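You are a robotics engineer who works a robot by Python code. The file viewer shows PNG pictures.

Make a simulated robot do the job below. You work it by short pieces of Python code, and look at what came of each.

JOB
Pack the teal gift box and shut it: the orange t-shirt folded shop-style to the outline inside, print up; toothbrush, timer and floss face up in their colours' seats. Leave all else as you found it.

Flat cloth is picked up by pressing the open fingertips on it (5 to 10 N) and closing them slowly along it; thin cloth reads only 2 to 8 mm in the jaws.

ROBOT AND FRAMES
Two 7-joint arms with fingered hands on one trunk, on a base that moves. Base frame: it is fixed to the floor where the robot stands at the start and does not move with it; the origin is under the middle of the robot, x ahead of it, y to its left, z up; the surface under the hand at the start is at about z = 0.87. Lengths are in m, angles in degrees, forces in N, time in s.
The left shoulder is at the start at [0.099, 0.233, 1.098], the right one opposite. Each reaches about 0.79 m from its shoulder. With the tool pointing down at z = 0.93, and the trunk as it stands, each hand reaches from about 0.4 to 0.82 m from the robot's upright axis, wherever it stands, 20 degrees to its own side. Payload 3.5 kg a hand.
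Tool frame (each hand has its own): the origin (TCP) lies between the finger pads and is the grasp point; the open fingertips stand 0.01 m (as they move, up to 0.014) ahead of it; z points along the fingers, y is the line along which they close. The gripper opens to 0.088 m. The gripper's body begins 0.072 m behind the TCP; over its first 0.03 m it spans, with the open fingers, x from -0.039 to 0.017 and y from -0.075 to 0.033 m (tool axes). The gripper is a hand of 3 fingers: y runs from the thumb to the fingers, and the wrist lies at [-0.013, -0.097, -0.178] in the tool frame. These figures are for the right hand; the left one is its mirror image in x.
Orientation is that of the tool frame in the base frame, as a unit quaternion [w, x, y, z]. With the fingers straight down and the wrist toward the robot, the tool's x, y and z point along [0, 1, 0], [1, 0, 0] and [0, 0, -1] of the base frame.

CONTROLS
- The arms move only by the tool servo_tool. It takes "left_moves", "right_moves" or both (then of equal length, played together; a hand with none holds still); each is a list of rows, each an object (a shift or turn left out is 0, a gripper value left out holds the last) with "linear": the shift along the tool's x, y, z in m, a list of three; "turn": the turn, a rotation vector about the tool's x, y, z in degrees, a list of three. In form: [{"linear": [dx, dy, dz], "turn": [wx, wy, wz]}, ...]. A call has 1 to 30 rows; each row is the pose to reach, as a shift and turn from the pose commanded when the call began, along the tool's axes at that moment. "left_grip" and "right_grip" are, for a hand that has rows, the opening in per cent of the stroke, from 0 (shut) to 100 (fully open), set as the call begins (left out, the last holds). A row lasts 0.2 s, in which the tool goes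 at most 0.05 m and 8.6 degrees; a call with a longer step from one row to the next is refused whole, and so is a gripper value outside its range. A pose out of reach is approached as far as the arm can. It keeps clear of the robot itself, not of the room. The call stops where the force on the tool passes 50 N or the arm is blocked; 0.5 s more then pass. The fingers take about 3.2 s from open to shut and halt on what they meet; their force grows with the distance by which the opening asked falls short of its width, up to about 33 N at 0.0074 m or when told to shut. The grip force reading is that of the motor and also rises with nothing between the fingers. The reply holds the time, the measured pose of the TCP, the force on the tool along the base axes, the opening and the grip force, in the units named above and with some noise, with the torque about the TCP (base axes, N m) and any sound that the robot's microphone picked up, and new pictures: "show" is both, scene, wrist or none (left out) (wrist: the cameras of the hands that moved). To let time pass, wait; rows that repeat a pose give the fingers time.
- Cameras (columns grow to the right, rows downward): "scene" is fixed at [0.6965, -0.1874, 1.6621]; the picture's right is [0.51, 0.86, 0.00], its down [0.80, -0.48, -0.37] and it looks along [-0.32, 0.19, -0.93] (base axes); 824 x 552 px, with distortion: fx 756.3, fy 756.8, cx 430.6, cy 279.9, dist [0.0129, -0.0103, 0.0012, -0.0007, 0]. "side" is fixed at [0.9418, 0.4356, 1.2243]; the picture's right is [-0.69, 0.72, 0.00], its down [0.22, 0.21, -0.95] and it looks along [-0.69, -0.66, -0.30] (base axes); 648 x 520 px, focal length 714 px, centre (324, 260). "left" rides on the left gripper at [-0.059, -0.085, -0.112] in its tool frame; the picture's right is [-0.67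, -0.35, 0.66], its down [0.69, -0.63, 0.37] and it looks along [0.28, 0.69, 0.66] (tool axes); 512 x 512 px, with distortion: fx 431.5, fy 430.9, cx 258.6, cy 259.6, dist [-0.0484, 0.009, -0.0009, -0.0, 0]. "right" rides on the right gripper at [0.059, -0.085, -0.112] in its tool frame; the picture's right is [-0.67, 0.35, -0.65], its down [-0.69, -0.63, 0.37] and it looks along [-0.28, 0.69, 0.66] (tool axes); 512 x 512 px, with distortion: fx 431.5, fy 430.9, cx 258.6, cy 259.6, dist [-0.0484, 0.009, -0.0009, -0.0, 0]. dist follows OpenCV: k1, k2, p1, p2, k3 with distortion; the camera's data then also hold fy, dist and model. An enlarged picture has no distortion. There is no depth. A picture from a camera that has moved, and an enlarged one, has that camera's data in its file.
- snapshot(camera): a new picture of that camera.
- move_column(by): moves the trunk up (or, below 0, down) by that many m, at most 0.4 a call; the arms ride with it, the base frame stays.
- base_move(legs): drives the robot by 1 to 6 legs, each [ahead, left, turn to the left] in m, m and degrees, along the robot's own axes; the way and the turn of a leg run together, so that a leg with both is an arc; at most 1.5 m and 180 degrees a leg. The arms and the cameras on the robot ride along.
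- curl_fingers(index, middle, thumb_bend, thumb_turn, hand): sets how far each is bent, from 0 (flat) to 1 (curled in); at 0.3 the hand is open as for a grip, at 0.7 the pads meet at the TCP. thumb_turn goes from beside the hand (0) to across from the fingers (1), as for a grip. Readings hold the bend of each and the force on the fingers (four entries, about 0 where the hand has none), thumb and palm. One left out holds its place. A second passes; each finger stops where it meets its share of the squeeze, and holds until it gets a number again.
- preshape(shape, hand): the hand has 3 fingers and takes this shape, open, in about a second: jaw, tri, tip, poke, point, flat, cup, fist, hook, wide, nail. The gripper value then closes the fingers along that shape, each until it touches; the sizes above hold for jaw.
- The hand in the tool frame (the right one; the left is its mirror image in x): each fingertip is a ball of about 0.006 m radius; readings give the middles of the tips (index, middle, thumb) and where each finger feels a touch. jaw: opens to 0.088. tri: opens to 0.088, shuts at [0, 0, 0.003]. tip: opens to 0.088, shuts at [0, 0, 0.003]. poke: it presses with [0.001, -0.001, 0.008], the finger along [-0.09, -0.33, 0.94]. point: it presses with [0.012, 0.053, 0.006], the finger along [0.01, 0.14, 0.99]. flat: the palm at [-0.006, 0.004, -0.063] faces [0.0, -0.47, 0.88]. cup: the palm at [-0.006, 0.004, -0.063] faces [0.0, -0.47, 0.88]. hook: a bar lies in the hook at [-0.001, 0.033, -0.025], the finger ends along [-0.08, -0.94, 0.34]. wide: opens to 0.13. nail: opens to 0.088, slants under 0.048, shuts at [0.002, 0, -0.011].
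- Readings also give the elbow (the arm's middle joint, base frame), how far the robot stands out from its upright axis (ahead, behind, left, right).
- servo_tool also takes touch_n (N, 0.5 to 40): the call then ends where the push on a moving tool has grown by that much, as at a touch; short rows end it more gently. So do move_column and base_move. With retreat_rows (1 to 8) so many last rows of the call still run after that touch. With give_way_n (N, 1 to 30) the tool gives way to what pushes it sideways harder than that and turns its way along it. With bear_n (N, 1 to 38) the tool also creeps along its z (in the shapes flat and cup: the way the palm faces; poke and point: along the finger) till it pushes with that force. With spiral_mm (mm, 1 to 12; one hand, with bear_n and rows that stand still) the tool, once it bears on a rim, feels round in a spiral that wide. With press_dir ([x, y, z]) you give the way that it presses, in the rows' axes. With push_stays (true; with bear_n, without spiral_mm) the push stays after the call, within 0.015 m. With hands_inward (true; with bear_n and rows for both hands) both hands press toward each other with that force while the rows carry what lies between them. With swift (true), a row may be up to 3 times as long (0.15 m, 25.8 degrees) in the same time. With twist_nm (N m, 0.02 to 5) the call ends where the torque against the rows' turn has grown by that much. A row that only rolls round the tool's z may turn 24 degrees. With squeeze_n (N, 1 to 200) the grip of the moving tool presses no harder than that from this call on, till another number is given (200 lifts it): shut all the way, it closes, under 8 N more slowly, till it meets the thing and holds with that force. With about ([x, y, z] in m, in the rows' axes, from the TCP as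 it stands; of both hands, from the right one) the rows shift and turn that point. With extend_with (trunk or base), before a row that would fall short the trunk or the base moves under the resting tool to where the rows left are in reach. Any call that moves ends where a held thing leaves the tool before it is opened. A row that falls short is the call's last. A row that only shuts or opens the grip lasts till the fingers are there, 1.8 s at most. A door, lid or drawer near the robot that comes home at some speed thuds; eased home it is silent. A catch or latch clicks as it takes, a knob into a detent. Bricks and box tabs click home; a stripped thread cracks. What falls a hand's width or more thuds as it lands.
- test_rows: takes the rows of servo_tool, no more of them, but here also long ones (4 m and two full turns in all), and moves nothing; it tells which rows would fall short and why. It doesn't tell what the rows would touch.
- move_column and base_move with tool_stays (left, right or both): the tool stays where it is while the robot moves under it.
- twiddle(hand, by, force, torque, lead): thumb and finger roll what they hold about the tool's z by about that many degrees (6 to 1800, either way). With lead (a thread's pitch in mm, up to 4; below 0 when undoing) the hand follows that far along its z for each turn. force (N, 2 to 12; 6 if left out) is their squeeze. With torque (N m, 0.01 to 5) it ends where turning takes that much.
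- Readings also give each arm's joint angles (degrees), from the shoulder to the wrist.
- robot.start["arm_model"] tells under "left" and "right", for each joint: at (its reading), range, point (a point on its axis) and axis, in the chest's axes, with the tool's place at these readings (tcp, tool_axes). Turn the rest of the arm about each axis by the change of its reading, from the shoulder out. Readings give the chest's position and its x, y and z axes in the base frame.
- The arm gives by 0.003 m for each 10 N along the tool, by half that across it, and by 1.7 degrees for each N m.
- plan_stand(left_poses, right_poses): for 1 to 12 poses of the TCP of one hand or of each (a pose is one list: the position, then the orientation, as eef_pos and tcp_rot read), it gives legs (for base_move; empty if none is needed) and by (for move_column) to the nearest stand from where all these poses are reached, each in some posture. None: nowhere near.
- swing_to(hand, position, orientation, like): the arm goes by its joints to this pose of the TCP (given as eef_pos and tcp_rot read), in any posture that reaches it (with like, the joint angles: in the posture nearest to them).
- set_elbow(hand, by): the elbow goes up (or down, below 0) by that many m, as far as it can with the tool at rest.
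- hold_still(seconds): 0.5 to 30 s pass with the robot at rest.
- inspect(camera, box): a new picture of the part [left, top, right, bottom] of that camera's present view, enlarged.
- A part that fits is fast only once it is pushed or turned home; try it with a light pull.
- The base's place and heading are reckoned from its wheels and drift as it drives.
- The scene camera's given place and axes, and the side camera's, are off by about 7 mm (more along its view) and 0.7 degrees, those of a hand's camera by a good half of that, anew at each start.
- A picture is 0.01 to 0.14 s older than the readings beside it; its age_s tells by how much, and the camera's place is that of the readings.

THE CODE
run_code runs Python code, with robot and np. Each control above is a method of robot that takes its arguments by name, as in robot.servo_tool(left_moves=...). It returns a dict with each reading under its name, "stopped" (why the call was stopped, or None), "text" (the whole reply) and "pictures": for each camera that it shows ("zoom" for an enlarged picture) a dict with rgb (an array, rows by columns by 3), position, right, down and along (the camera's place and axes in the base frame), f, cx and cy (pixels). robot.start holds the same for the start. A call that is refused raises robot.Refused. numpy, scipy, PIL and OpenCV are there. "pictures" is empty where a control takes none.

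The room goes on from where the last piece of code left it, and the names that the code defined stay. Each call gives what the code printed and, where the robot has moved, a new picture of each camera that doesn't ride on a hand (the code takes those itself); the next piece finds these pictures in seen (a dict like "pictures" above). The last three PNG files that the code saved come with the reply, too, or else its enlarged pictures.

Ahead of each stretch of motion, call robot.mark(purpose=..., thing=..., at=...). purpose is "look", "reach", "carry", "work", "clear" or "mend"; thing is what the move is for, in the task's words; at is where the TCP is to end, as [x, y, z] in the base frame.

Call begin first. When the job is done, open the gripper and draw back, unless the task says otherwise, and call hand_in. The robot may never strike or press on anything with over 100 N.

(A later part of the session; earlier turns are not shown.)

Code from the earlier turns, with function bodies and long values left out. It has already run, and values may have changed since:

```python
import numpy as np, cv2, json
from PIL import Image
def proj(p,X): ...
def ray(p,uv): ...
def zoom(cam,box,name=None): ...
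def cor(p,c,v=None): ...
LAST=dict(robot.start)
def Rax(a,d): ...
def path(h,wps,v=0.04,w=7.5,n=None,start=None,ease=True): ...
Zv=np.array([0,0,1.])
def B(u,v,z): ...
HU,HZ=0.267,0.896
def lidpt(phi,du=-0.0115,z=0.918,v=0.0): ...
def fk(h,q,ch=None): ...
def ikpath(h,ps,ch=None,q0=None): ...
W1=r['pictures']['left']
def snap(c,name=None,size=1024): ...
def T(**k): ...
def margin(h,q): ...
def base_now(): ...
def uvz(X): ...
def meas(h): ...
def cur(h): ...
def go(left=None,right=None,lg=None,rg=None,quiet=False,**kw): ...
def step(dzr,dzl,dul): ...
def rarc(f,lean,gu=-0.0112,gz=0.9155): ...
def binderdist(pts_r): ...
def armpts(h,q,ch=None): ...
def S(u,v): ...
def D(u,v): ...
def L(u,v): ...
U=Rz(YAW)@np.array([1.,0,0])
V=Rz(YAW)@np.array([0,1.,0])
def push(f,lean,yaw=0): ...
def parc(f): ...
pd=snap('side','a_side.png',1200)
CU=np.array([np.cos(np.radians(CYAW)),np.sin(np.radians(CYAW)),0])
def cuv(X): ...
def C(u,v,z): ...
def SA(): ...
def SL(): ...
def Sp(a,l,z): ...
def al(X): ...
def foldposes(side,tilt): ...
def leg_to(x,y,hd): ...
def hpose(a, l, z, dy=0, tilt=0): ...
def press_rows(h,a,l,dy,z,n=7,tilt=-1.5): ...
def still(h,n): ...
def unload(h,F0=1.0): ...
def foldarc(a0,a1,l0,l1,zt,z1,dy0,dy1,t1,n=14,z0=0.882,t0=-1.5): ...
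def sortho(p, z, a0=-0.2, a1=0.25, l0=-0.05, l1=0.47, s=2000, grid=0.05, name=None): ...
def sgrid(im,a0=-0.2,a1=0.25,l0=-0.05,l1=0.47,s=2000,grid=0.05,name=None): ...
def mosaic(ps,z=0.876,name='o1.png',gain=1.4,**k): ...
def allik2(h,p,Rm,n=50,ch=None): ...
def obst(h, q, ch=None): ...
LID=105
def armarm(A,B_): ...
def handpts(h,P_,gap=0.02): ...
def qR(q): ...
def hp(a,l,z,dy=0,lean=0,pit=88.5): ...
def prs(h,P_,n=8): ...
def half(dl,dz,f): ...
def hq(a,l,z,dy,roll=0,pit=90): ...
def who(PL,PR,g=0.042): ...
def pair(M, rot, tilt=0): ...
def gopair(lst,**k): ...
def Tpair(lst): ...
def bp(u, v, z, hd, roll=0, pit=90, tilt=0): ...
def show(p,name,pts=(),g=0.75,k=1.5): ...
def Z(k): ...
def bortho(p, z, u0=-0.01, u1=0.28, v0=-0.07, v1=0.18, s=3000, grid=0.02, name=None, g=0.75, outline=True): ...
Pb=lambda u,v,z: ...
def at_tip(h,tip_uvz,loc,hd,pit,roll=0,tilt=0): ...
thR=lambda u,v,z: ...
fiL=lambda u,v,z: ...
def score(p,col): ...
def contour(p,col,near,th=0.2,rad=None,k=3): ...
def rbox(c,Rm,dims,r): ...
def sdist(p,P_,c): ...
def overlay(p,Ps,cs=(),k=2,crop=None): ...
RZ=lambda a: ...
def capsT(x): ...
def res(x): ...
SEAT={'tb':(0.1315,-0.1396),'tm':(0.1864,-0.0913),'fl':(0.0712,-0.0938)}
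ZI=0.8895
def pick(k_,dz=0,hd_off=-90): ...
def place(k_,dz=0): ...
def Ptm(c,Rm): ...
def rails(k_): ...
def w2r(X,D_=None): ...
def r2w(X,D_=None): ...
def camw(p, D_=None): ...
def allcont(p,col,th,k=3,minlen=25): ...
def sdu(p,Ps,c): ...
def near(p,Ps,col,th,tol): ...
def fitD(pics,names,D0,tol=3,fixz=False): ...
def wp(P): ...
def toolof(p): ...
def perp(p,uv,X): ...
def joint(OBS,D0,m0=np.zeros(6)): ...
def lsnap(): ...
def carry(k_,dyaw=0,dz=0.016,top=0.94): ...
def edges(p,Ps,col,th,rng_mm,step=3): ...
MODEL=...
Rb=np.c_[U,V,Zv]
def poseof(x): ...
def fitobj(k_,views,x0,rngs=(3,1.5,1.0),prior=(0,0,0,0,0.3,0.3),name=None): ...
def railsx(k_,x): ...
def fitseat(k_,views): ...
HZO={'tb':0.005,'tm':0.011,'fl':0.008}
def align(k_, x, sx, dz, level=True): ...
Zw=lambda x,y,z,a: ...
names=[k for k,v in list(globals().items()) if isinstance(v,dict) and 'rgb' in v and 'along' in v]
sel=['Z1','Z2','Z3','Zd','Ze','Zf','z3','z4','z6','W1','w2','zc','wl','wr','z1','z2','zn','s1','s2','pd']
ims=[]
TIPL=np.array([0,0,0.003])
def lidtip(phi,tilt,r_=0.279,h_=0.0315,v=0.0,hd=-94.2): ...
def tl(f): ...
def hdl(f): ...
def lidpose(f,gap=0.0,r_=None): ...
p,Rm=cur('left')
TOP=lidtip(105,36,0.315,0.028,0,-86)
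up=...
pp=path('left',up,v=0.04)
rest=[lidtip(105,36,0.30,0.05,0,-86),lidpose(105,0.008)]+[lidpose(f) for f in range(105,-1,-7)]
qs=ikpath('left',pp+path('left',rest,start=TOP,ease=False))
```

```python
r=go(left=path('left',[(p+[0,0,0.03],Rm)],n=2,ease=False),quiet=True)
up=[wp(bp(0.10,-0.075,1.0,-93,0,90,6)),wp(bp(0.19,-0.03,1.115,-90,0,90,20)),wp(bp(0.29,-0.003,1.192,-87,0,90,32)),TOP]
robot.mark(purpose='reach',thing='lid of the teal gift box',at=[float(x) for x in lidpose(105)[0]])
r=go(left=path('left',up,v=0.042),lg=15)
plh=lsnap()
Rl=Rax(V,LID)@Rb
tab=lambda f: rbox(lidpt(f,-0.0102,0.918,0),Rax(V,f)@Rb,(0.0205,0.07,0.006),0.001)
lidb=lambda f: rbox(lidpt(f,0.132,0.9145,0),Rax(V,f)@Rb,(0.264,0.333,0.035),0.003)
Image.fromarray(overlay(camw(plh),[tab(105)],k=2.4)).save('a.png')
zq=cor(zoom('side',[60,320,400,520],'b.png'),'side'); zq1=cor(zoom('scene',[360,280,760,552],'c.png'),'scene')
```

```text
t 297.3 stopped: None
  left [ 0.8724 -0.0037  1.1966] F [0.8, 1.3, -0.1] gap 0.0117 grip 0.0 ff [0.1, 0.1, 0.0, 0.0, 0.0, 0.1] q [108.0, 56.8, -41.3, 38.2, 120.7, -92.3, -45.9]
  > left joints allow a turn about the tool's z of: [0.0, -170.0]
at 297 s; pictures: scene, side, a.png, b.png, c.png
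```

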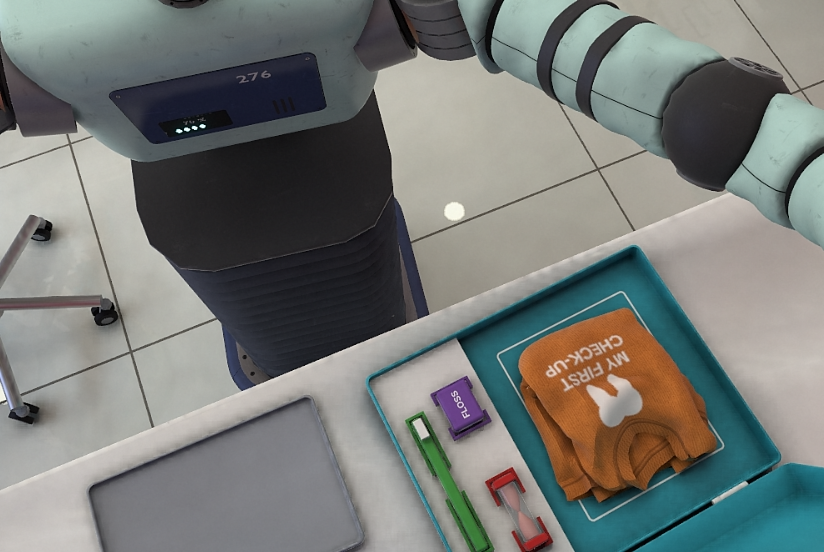

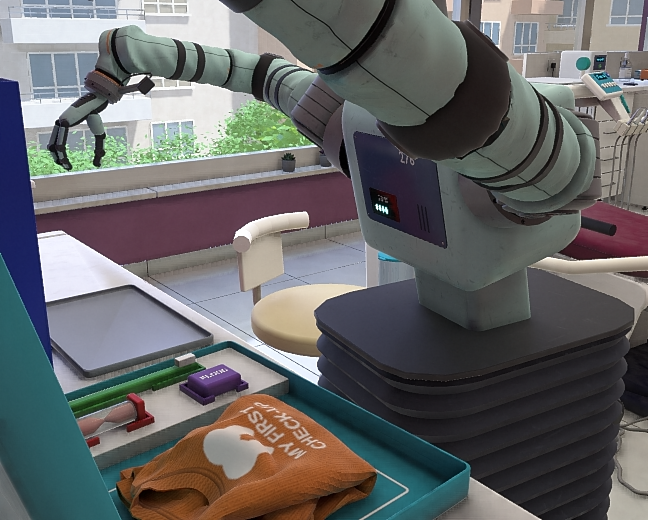

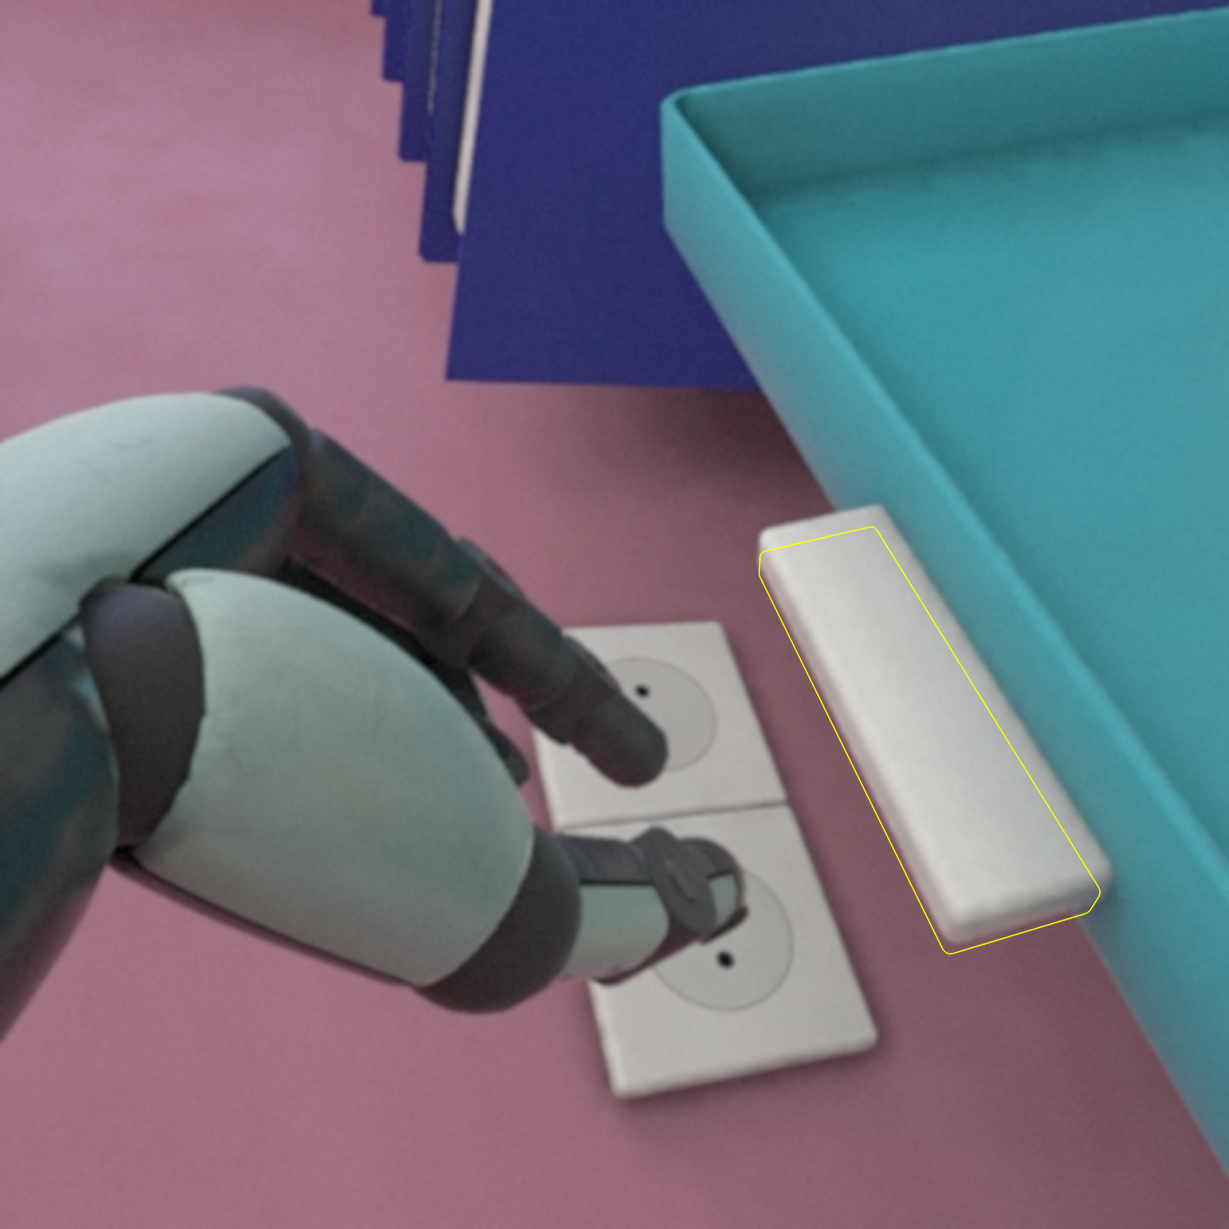

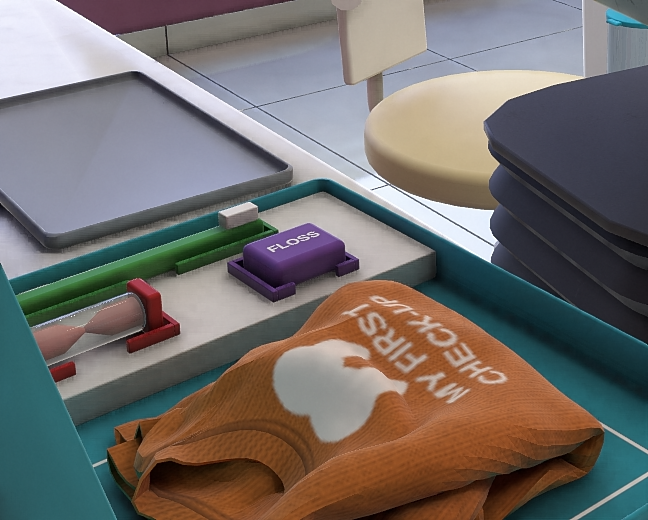

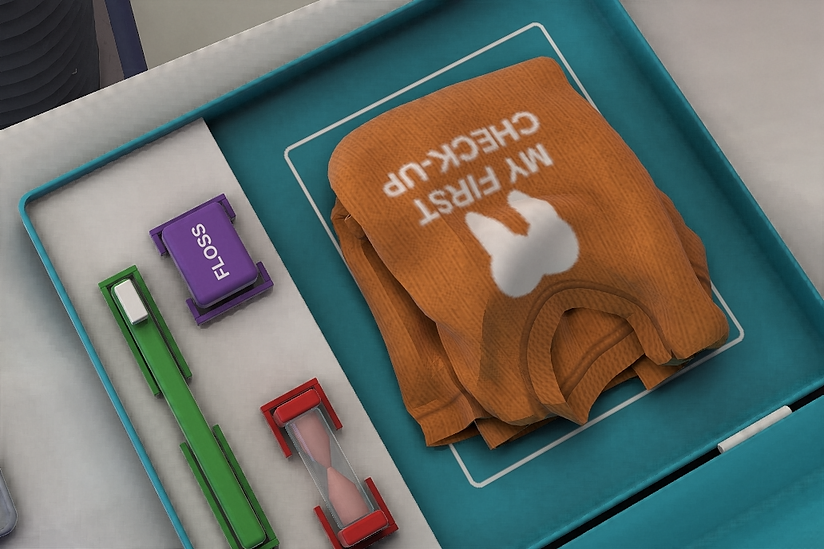

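```python
za=cor(zoom('side',[60,330,270,460],None),'side'); zb=cor(zoom('scene',[380,365,600,552],None),'scene')
for k_ in ('tm','fl'):
    x=fitobj(k_,[za,zb],[*SEAT[k_],ZI+0.0005+HZO[k_],0,0,0],rngs=(1.5,1.0),prior=(0,0,0,0,.3,.3)); print('   off seat (mm)',((x[:3]-np.r_[SEAT[k_],ZI+0.0005+HZO[k_]])*1000).round(1))
Image.fromarray(overlay(za,sum([MODEL[k_][0](*poseof([*SEAT[k_],ZI+0.0005+HZO[k_],0.15,0,0])) for k_ in SEAT],[]),k=2)).save('a.png')
zsh=cor(zoom('side',[105,380,385,520],None),'side'); zsc=cor(zoom('scene',[500,290,740,510],None),'scene')
# plane sweep for the top of the packet
def gray(p,z): 
    im=bortho(p,z,u0=0.03,u1=0.23,v0=-0.04,v1=0.14,s=1500,grid=0,outline=False).astype(np.float32); g=im[...,2]/(im[...,0]+20); return g-cv2.GaussianBlur(g,(0,0),8)
zsw=np.arange(0.885,0.935,0.001); sc_=[]
for z in zsw:
    a,b=gray(zsc,z),gray(zsh,z); G=lambda x:cv2.GaussianBlur(x,(0,0),9); sc_.append(G(a*b)/np.sqrt(G(a*a)*G(b*b)+1e-6))
sc_=np.array(sc_); zi=zsw[sc_.argmax(0)]; cf=sc_.max(0)
for u_ in (0.155,0.14,0.12,0.10,0.085):
    print(u_,[ (round(float(zi[int((0.23-u_)*1500),int((0.14-v_)*1500)]),3) if cf[int((0.23-u_)*1500),int((0.14-v_)*1500)]>0.55 else None) for v_ in (0.085,0.07,0.055,0.04,0.025,0.01,0.0)])
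gl=lambda z: [B(u_,v_,z) for u_,v_ in [(0.06,-0.015),(0.08,-0.015),(0.10,-0.015),(0.12,-0.015)]]
show(zsh,'b.png',gl(0.929)+gl(0.919),k=2)
show(zsc,'c.png',k=1.5)
```

```text
tm uvz [ 0.1869 -0.0916  0.8997] yaw,pitch,roll [ 0.29  2.92 -0.33] med 0.12 [36, 45]
   off seat (mm) [ 0.5 -0.3 -1.3]
fl uvz [ 0.0702 -0.094   0.8983] yaw,pitch,roll [ 0.57 -0.71  1.29] med 0.09 [93, 67]
   off seat (mm) [-1.  -0.2  0.3]
0.155 [None, None, 0.908, 0.909, 0.92, None, None]
0.14 [None, None, None, 0.924, 0.924, 0.924, None]
0.12 [None, None, None, 0.898, None, None, None]
0.1 [0.913, 0.911, 0.913, 0.915, 0.916, None, None]
0.085 [0.914, 0.912, 0.912, 0.917, 0.918, None, None]
at 297 s; pictures: a.png, b.png, c.png
```

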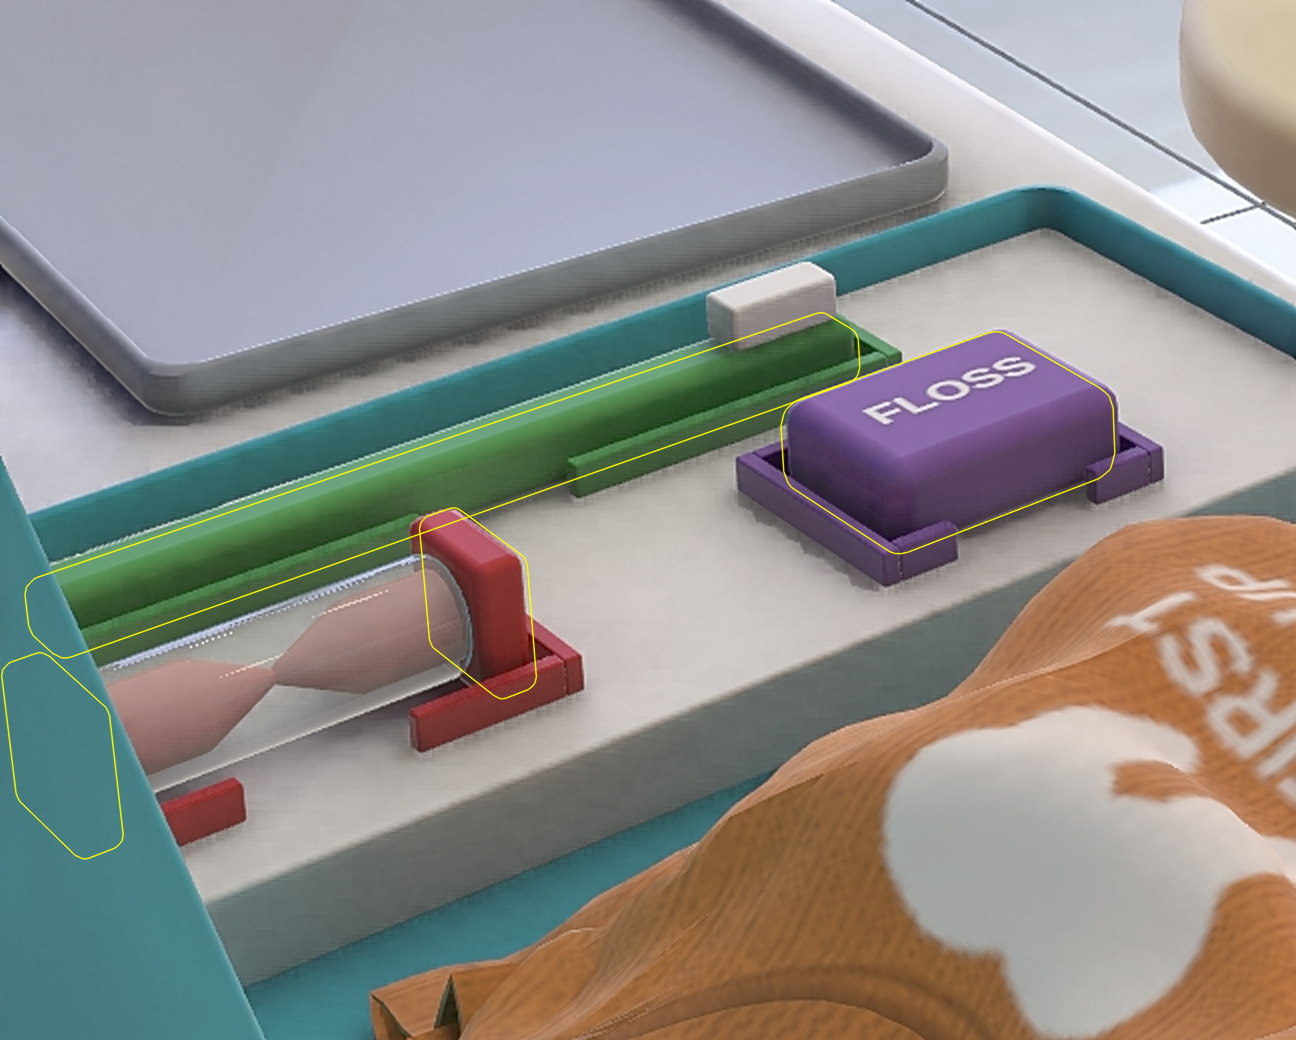

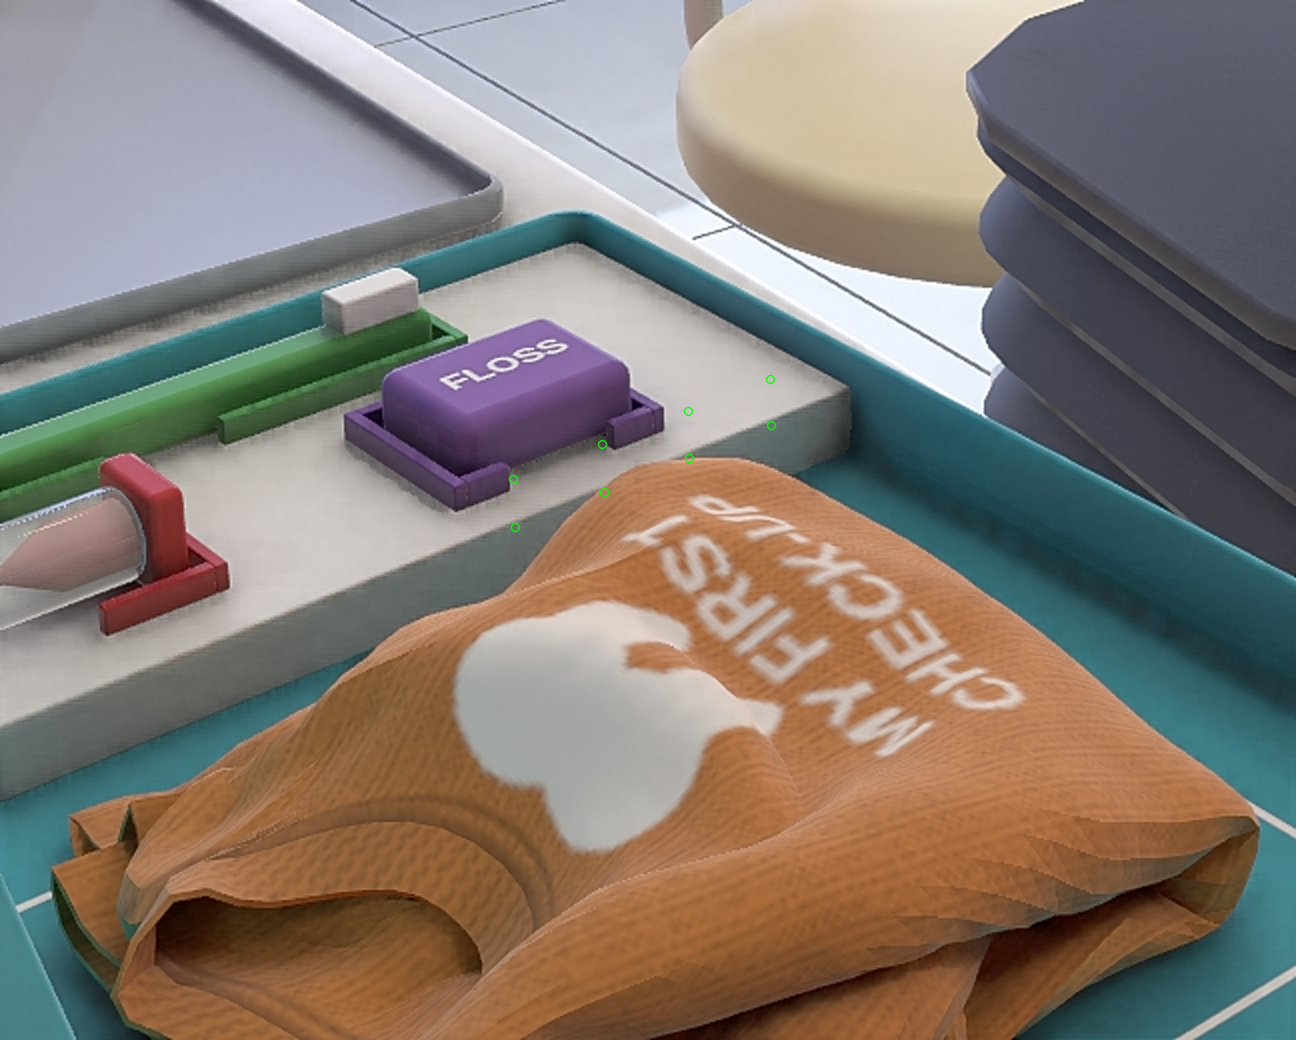

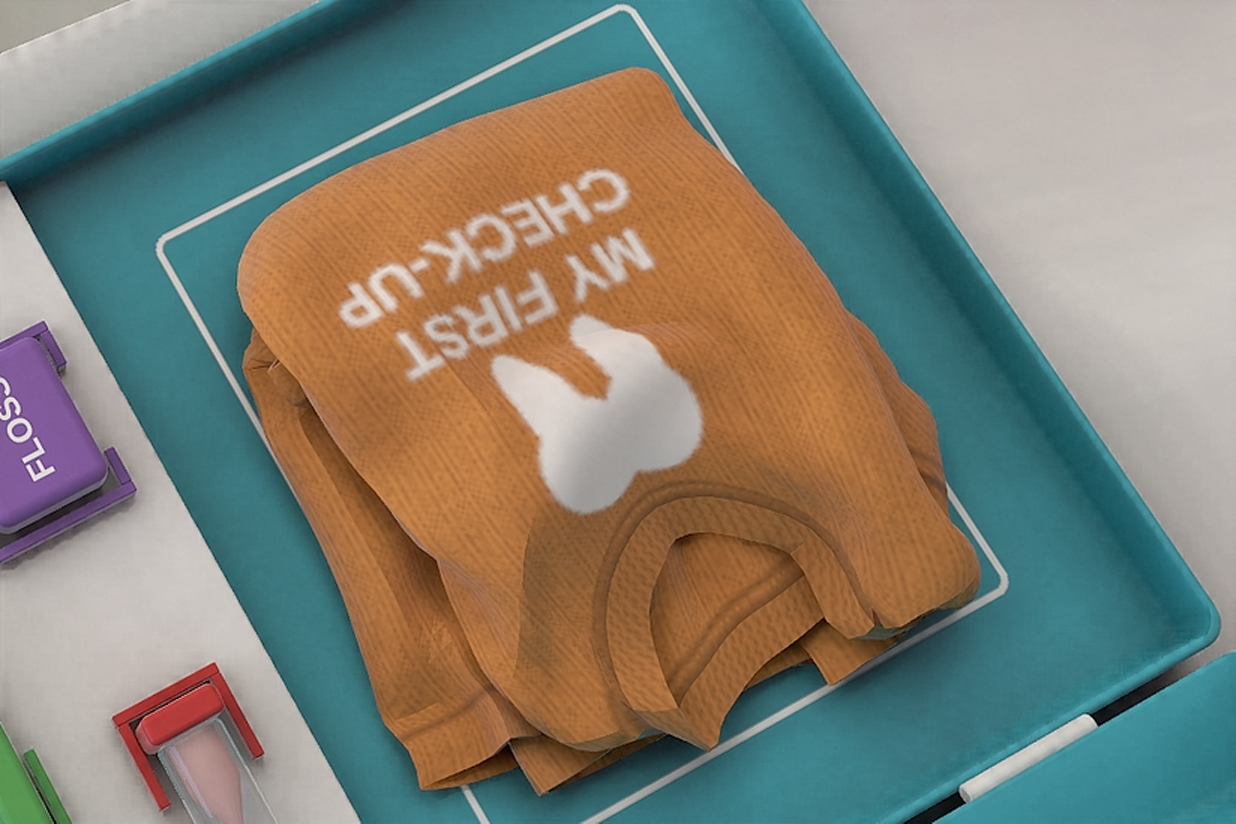

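```python
def lidpose(f,gap=0.0,r_=None):
    b=np.radians(f-90+tl(f)); r_=r_ or float(np.interp(f,[0,60,105],[0.277,0.278,0.280]))
    h_=0.025+((0.0078+(0.2875-r_)*np.sin(b))/np.cos(b) if b>0 else 0.0072)
    return lidtip(f,tl(f),r_,h_+gap,-0.002,hdl(f))
W1_=[lidtip(105,36,0.301,0.047,-0.002,-86),lidpose(105,0.005)]
pa=path('left',W1_,v=0.012,ease=False)
angs=[105,103.5,101,97.5,93.5,89,84.5,80,75.5,71,66.5,62,58,55.5]
pp=pa+[lidpose(f) for f in angs]; msg=T(left=pp); print(len(pp),msg,[uvz(r2w(x[0])) for x in pa])
if 'every row' in msg:
    robot.mark(purpose='work',thing='lid of the teal gift box',at=[float(x) for x in lidpose(0)[0]])
    r=go(left=pp)
    plh=lsnap(); ps=snap('scene',None); pd_=snap('side',None)
    Image.fromarray(overlay(camw(plh),[tab(angs[-1])],k=2)).save('a.png')
    Image.fromarray(overlay(pd_,[tab(angs[-1]),lidb(angs[-1])],k=1.6)).save('b.png')
```

```text
18 every row is in reach [array([ 0.3827, -0.0012,  1.1883]), array([ 0.3884, -0.002 ,  1.1785]), array([ 0.3884, -0.002 ,  1.167 ]), array([ 0.3876, -0.002 ,  1.1555])]
t 301.4 stopped: None
  left [0.6328 0.0116 1.1467] F [0.9, 0.7, 1.8] gap 0.0117 grip 0.0 ff [0.1, 0.0, 0.1, 0.1, 0.0, 0.0] q [96.0, 87.7, -45.4, 97.0, 154.8, -100.3, -6.7]
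  > left joints allow a turn about the tool's z of: [10.0, -160.0]
at 301 s; pictures: scene, side, a.png, b.png
```

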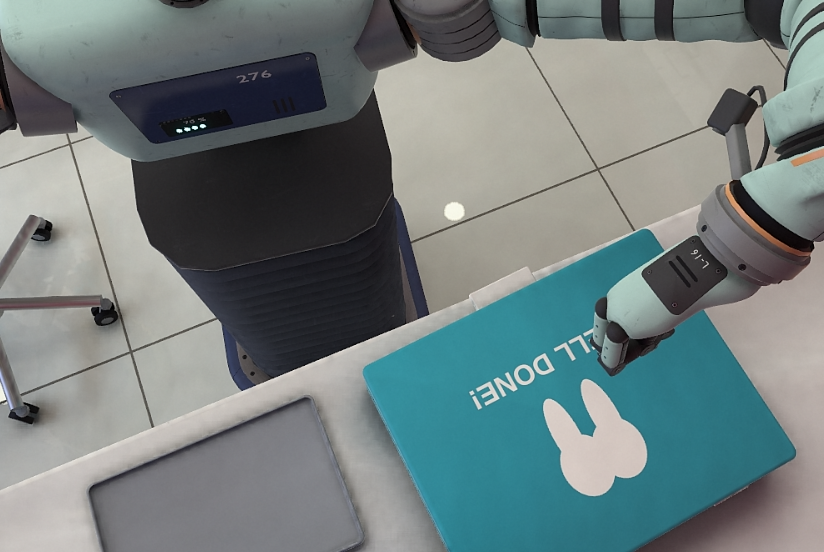

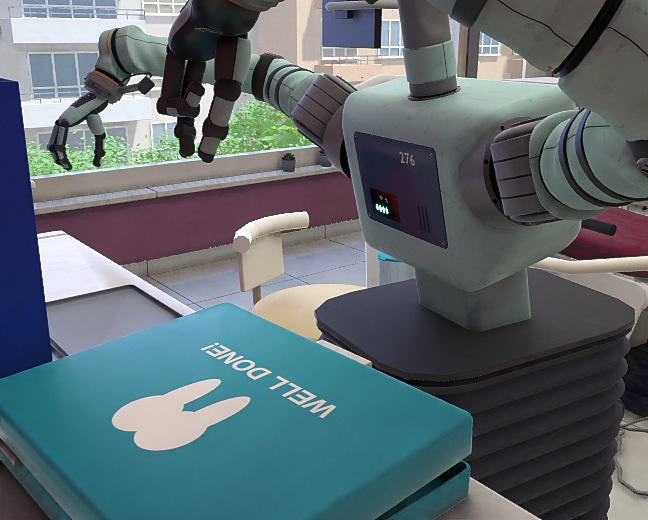

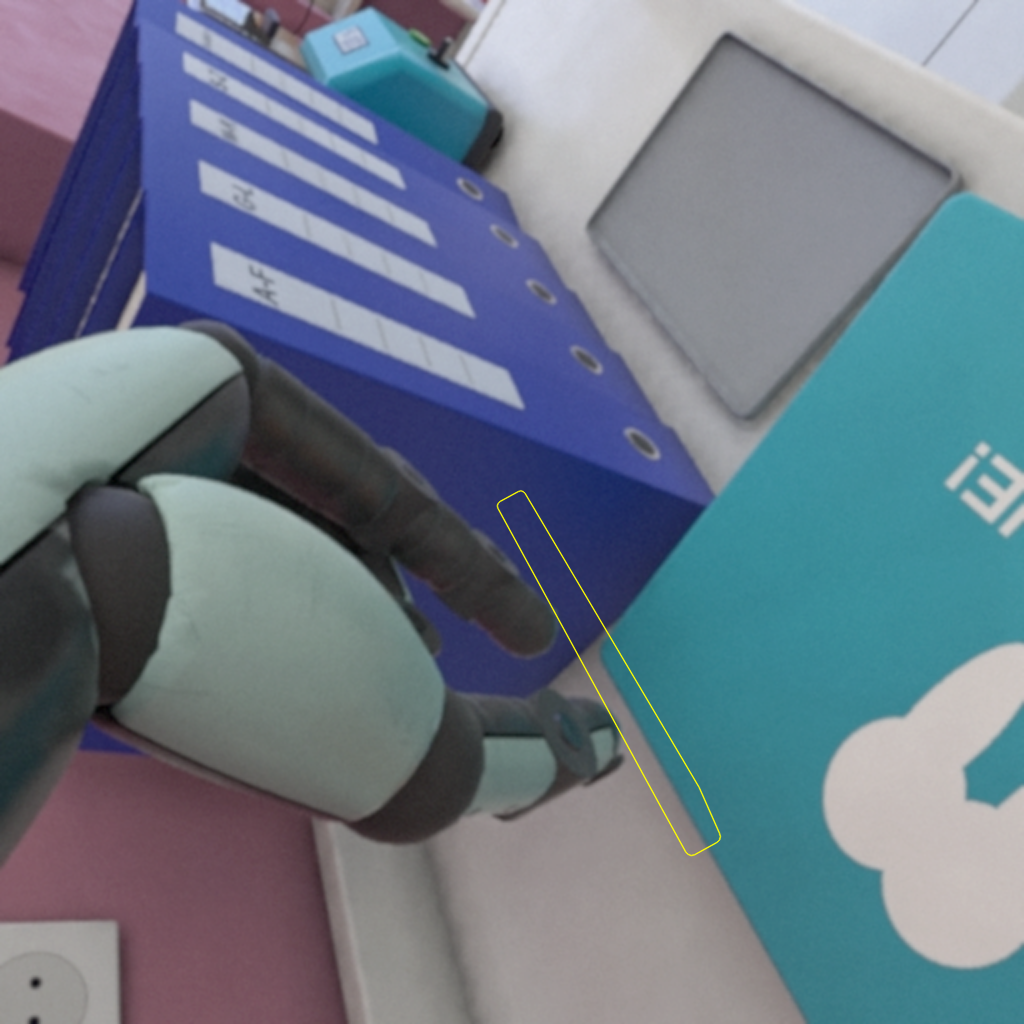

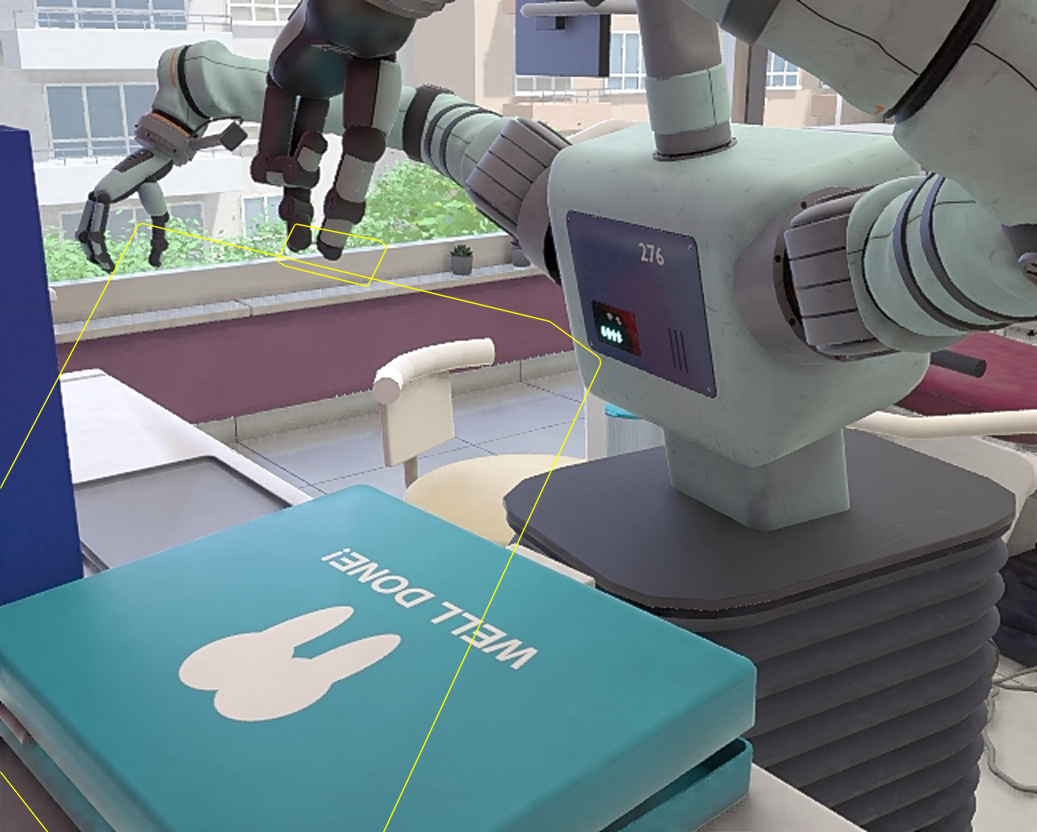

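```python
print(LAST['text'])
za2=cor(zoom('side',[300,330,500,520],None),'side'); zb2=cor(zoom('scene',[420,220,700,400],None),'scene')
baseb=rbox(B(0.132,0,0.8835),Rb,(0.264,0.333,0.027),0.003)
Image.fromarray(overlay(za2,[tab(2),lidb(2),baseb],k=2)).save('a.png')
Image.fromarray(overlay(zb2,[tab(2),lidb(2)],k=1.5)).save('b.png')
# base corner before/after in the side view
pnow=snap('side',None)
c1=cv2.resize(np.ascontiguousarray(pnow['rgb'][440:520,400:500]),None,fx=6,fy=6,interpolation=cv2.INTER_CUBIC)
c0=cv2.resize(np.ascontiguousarray(pd['rgb'][440:520,400:500]),None,fx=6,fy=6,interpolation=cv2.INTER_CUBIC)
Image.fromarray(np.hstack([c0,c1])).save('c.png')
```

```text
clock: 301.4
left_eef_pos: [0.6328, 0.0116, 1.1467]
left_tcp_rot: [0.002, 0.995, -0.036, 0.092]
left_ft_force: [0.9, 0.7, 1.8]
left_wrist_torque: [0.09, 0.23, 0.07]
left_finger_gap: 0.0117
left_finger_force: 0.0
left_shape: tip
left_bend: [0.63, 0.93, 0.65, 1.0]
left_finger forces: [0.1, 0.0, 0.1, 0.1, 0.0, 0.0]
left_fingertips: [[-0.0008, 0.0125, 0.0033], [0.0076, -0.0026, -0.0388], [0.0002, -0.0126, 0.0034]]
left_joint angles: [96.0, 87.7, -45.4, 97.0, 154.8, -100.3, -6.7]
left_elbow: [0.461, 0.302, 1.179]
right_eef_pos: [0.3706, -0.6726, 1.0193]
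right_tcp_rot: [-0.002, 0.762, 0.648, -0.002]
right_ft_force: [-0.7, 0.0, -0.7]
right_wrist_torque: [-0.06, -0.18, -0.21]
right_finger_gap: 0.0359
right_finger_force: 0.0
right_shape: jaw
right_bend: [0.54, 0.54, 0.53, 1.0]
right_finger forces: [0.0, 0.0, 0.1, 0.0, 0.0, 0.0]
right_fingertips: [[0.0048, 0.0244, 0.0025], [-0.0085, 0.0229, 0.0027], [0.0001, -0.0239, 0.0015]]
right_joint angles: [136.7, 125.2, -113.4, 112.3, 118.5, -74.2, 25.9]
right_elbow: [-0.007, -0.618, 1.147]
left joints allow a turn about the tool's z of: [10.0, -160.0]
trunk travel left (down, up): [-0.167, 0.288]
robot x, y, heading: [0.0902, -0.0905, -17.4]
stands out: [0.51, 0.26, 0.55, 0.59]
chest position: [0.1252, -0.106, 1.0852]
chest axes: [[0.9313, -0.2902, -0.2202], [0.2976, 0.9547, 0.0004], [0.2101, -0.0659, 0.9755]]
at 301 s; pictures: a.png, b.png, c.png
```

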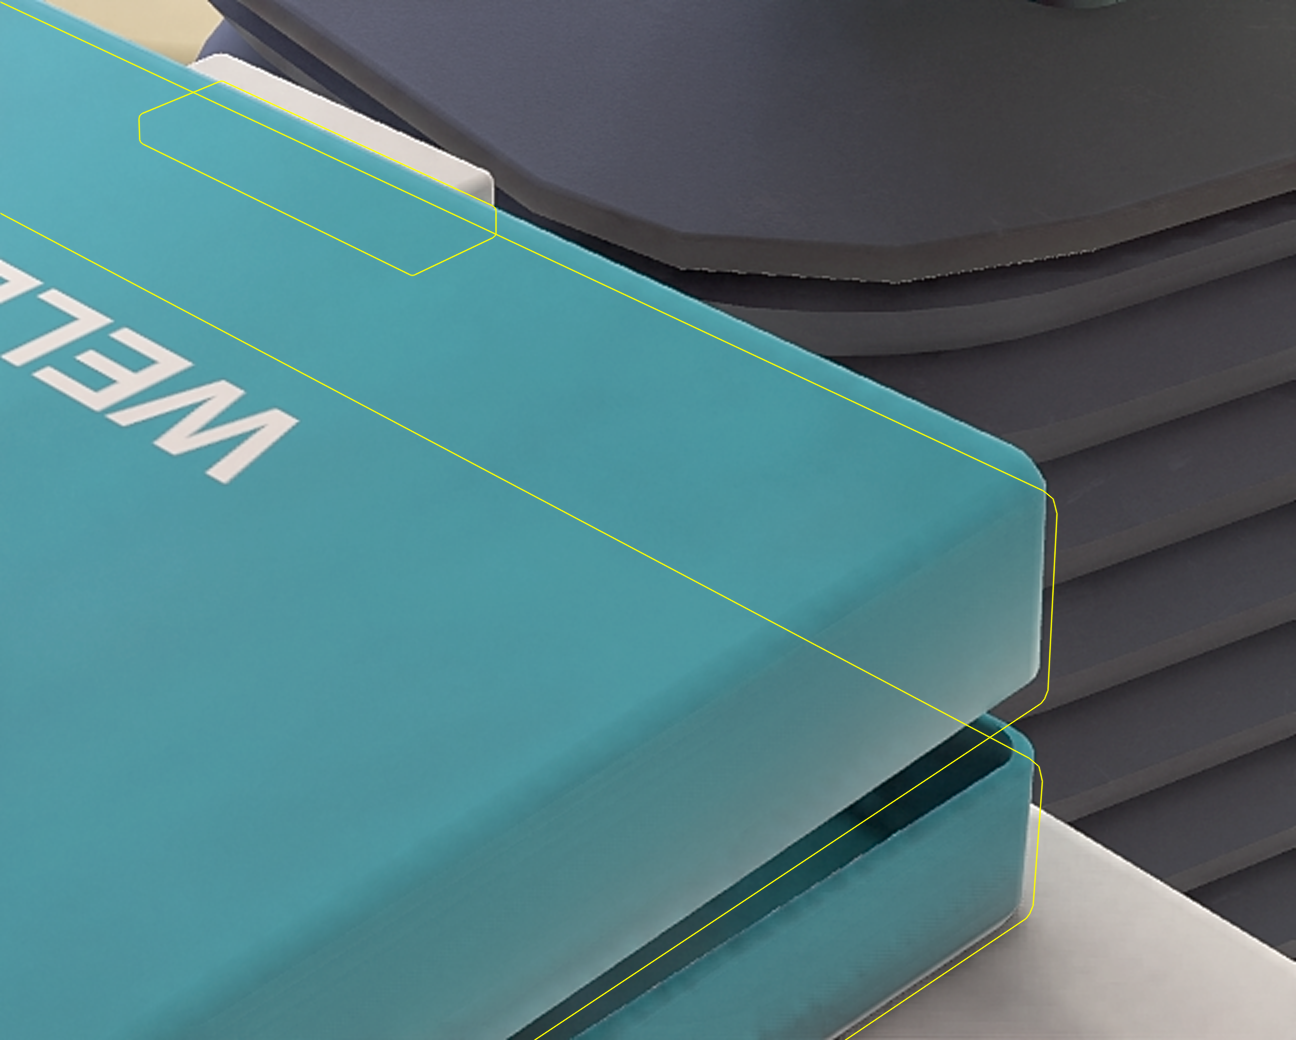

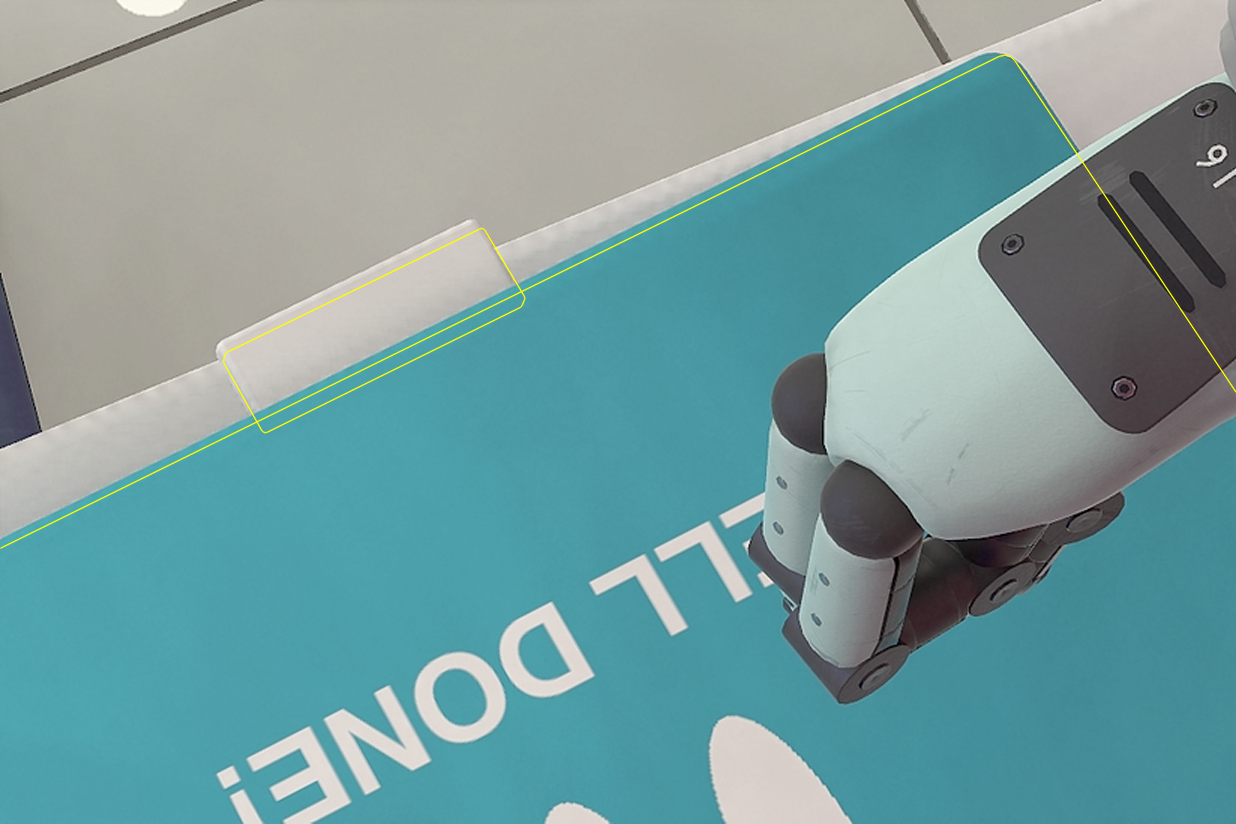

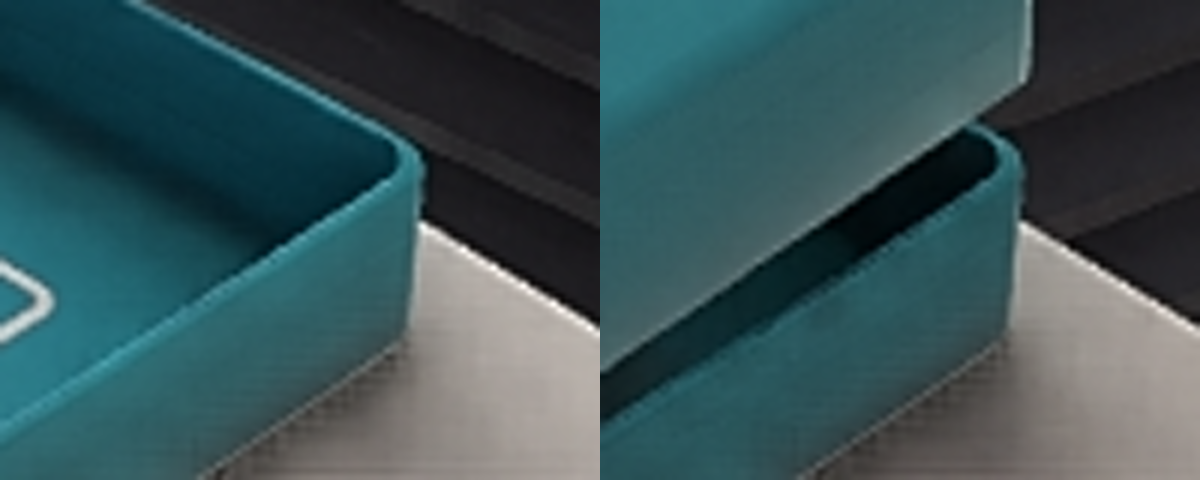

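```python
pz=lambda z,u_=0.016: wp(bp(u_,0.0,z,-94.2,0,90,-4))
W=[wp(bp(0.075,0,1.07,-94.2,0,90,3)),pz(0.995,0.024),pz(0.962)]
pp=path('left',W,v=0.035)
press=[pz(z) for z in (0.957,0.9535,0.950,0.9465,0.943,0.940,0.939)]
msg=T(left=pp+press); print(len(pp),msg)
if 'every row' in msg:
    robot.mark(purpose='work',thing='lid of the teal gift box',at=[float(x) for x in press[-1][0]])
    r=go(left=pp+press); print(uvz(r2w(meas('left')[0])))
    za2=cor(zoom('side',[300,330,500,520],None),'side'); zb2=cor(zoom('scene',[420,220,700,400],None),'scene')
    Image.fromarray(overlay(za2,[lidb(0),baseb],k=2)).save('a.png')
    plh=snap('left','lh.png',1024)
```

```text
8 every row is in reach
t 304.7 stopped: None
  left [0.5138 0.0216 0.9433] F [-0.4, 0.9, 9.9] gap 0.0163 grip 2.3 ff [7.0, 0.0, 0.0, 0.0, 1.9, 0.0] q [63.5, 103.6, -49.1, 130.5, 144.7, -61.6, -23.5]
  > left_touch: [[-0.0027, 0.0141, 0.0096], -, [-0.0026, -0.0149, 0.0099]]
  > left joints allow a turn about the tool's z of: [40.0, -40.0]
  > heard: click
[0.0152 0.0005 0.9426]
at 305 s; pictures: scene, side, a.png, lh.png
```

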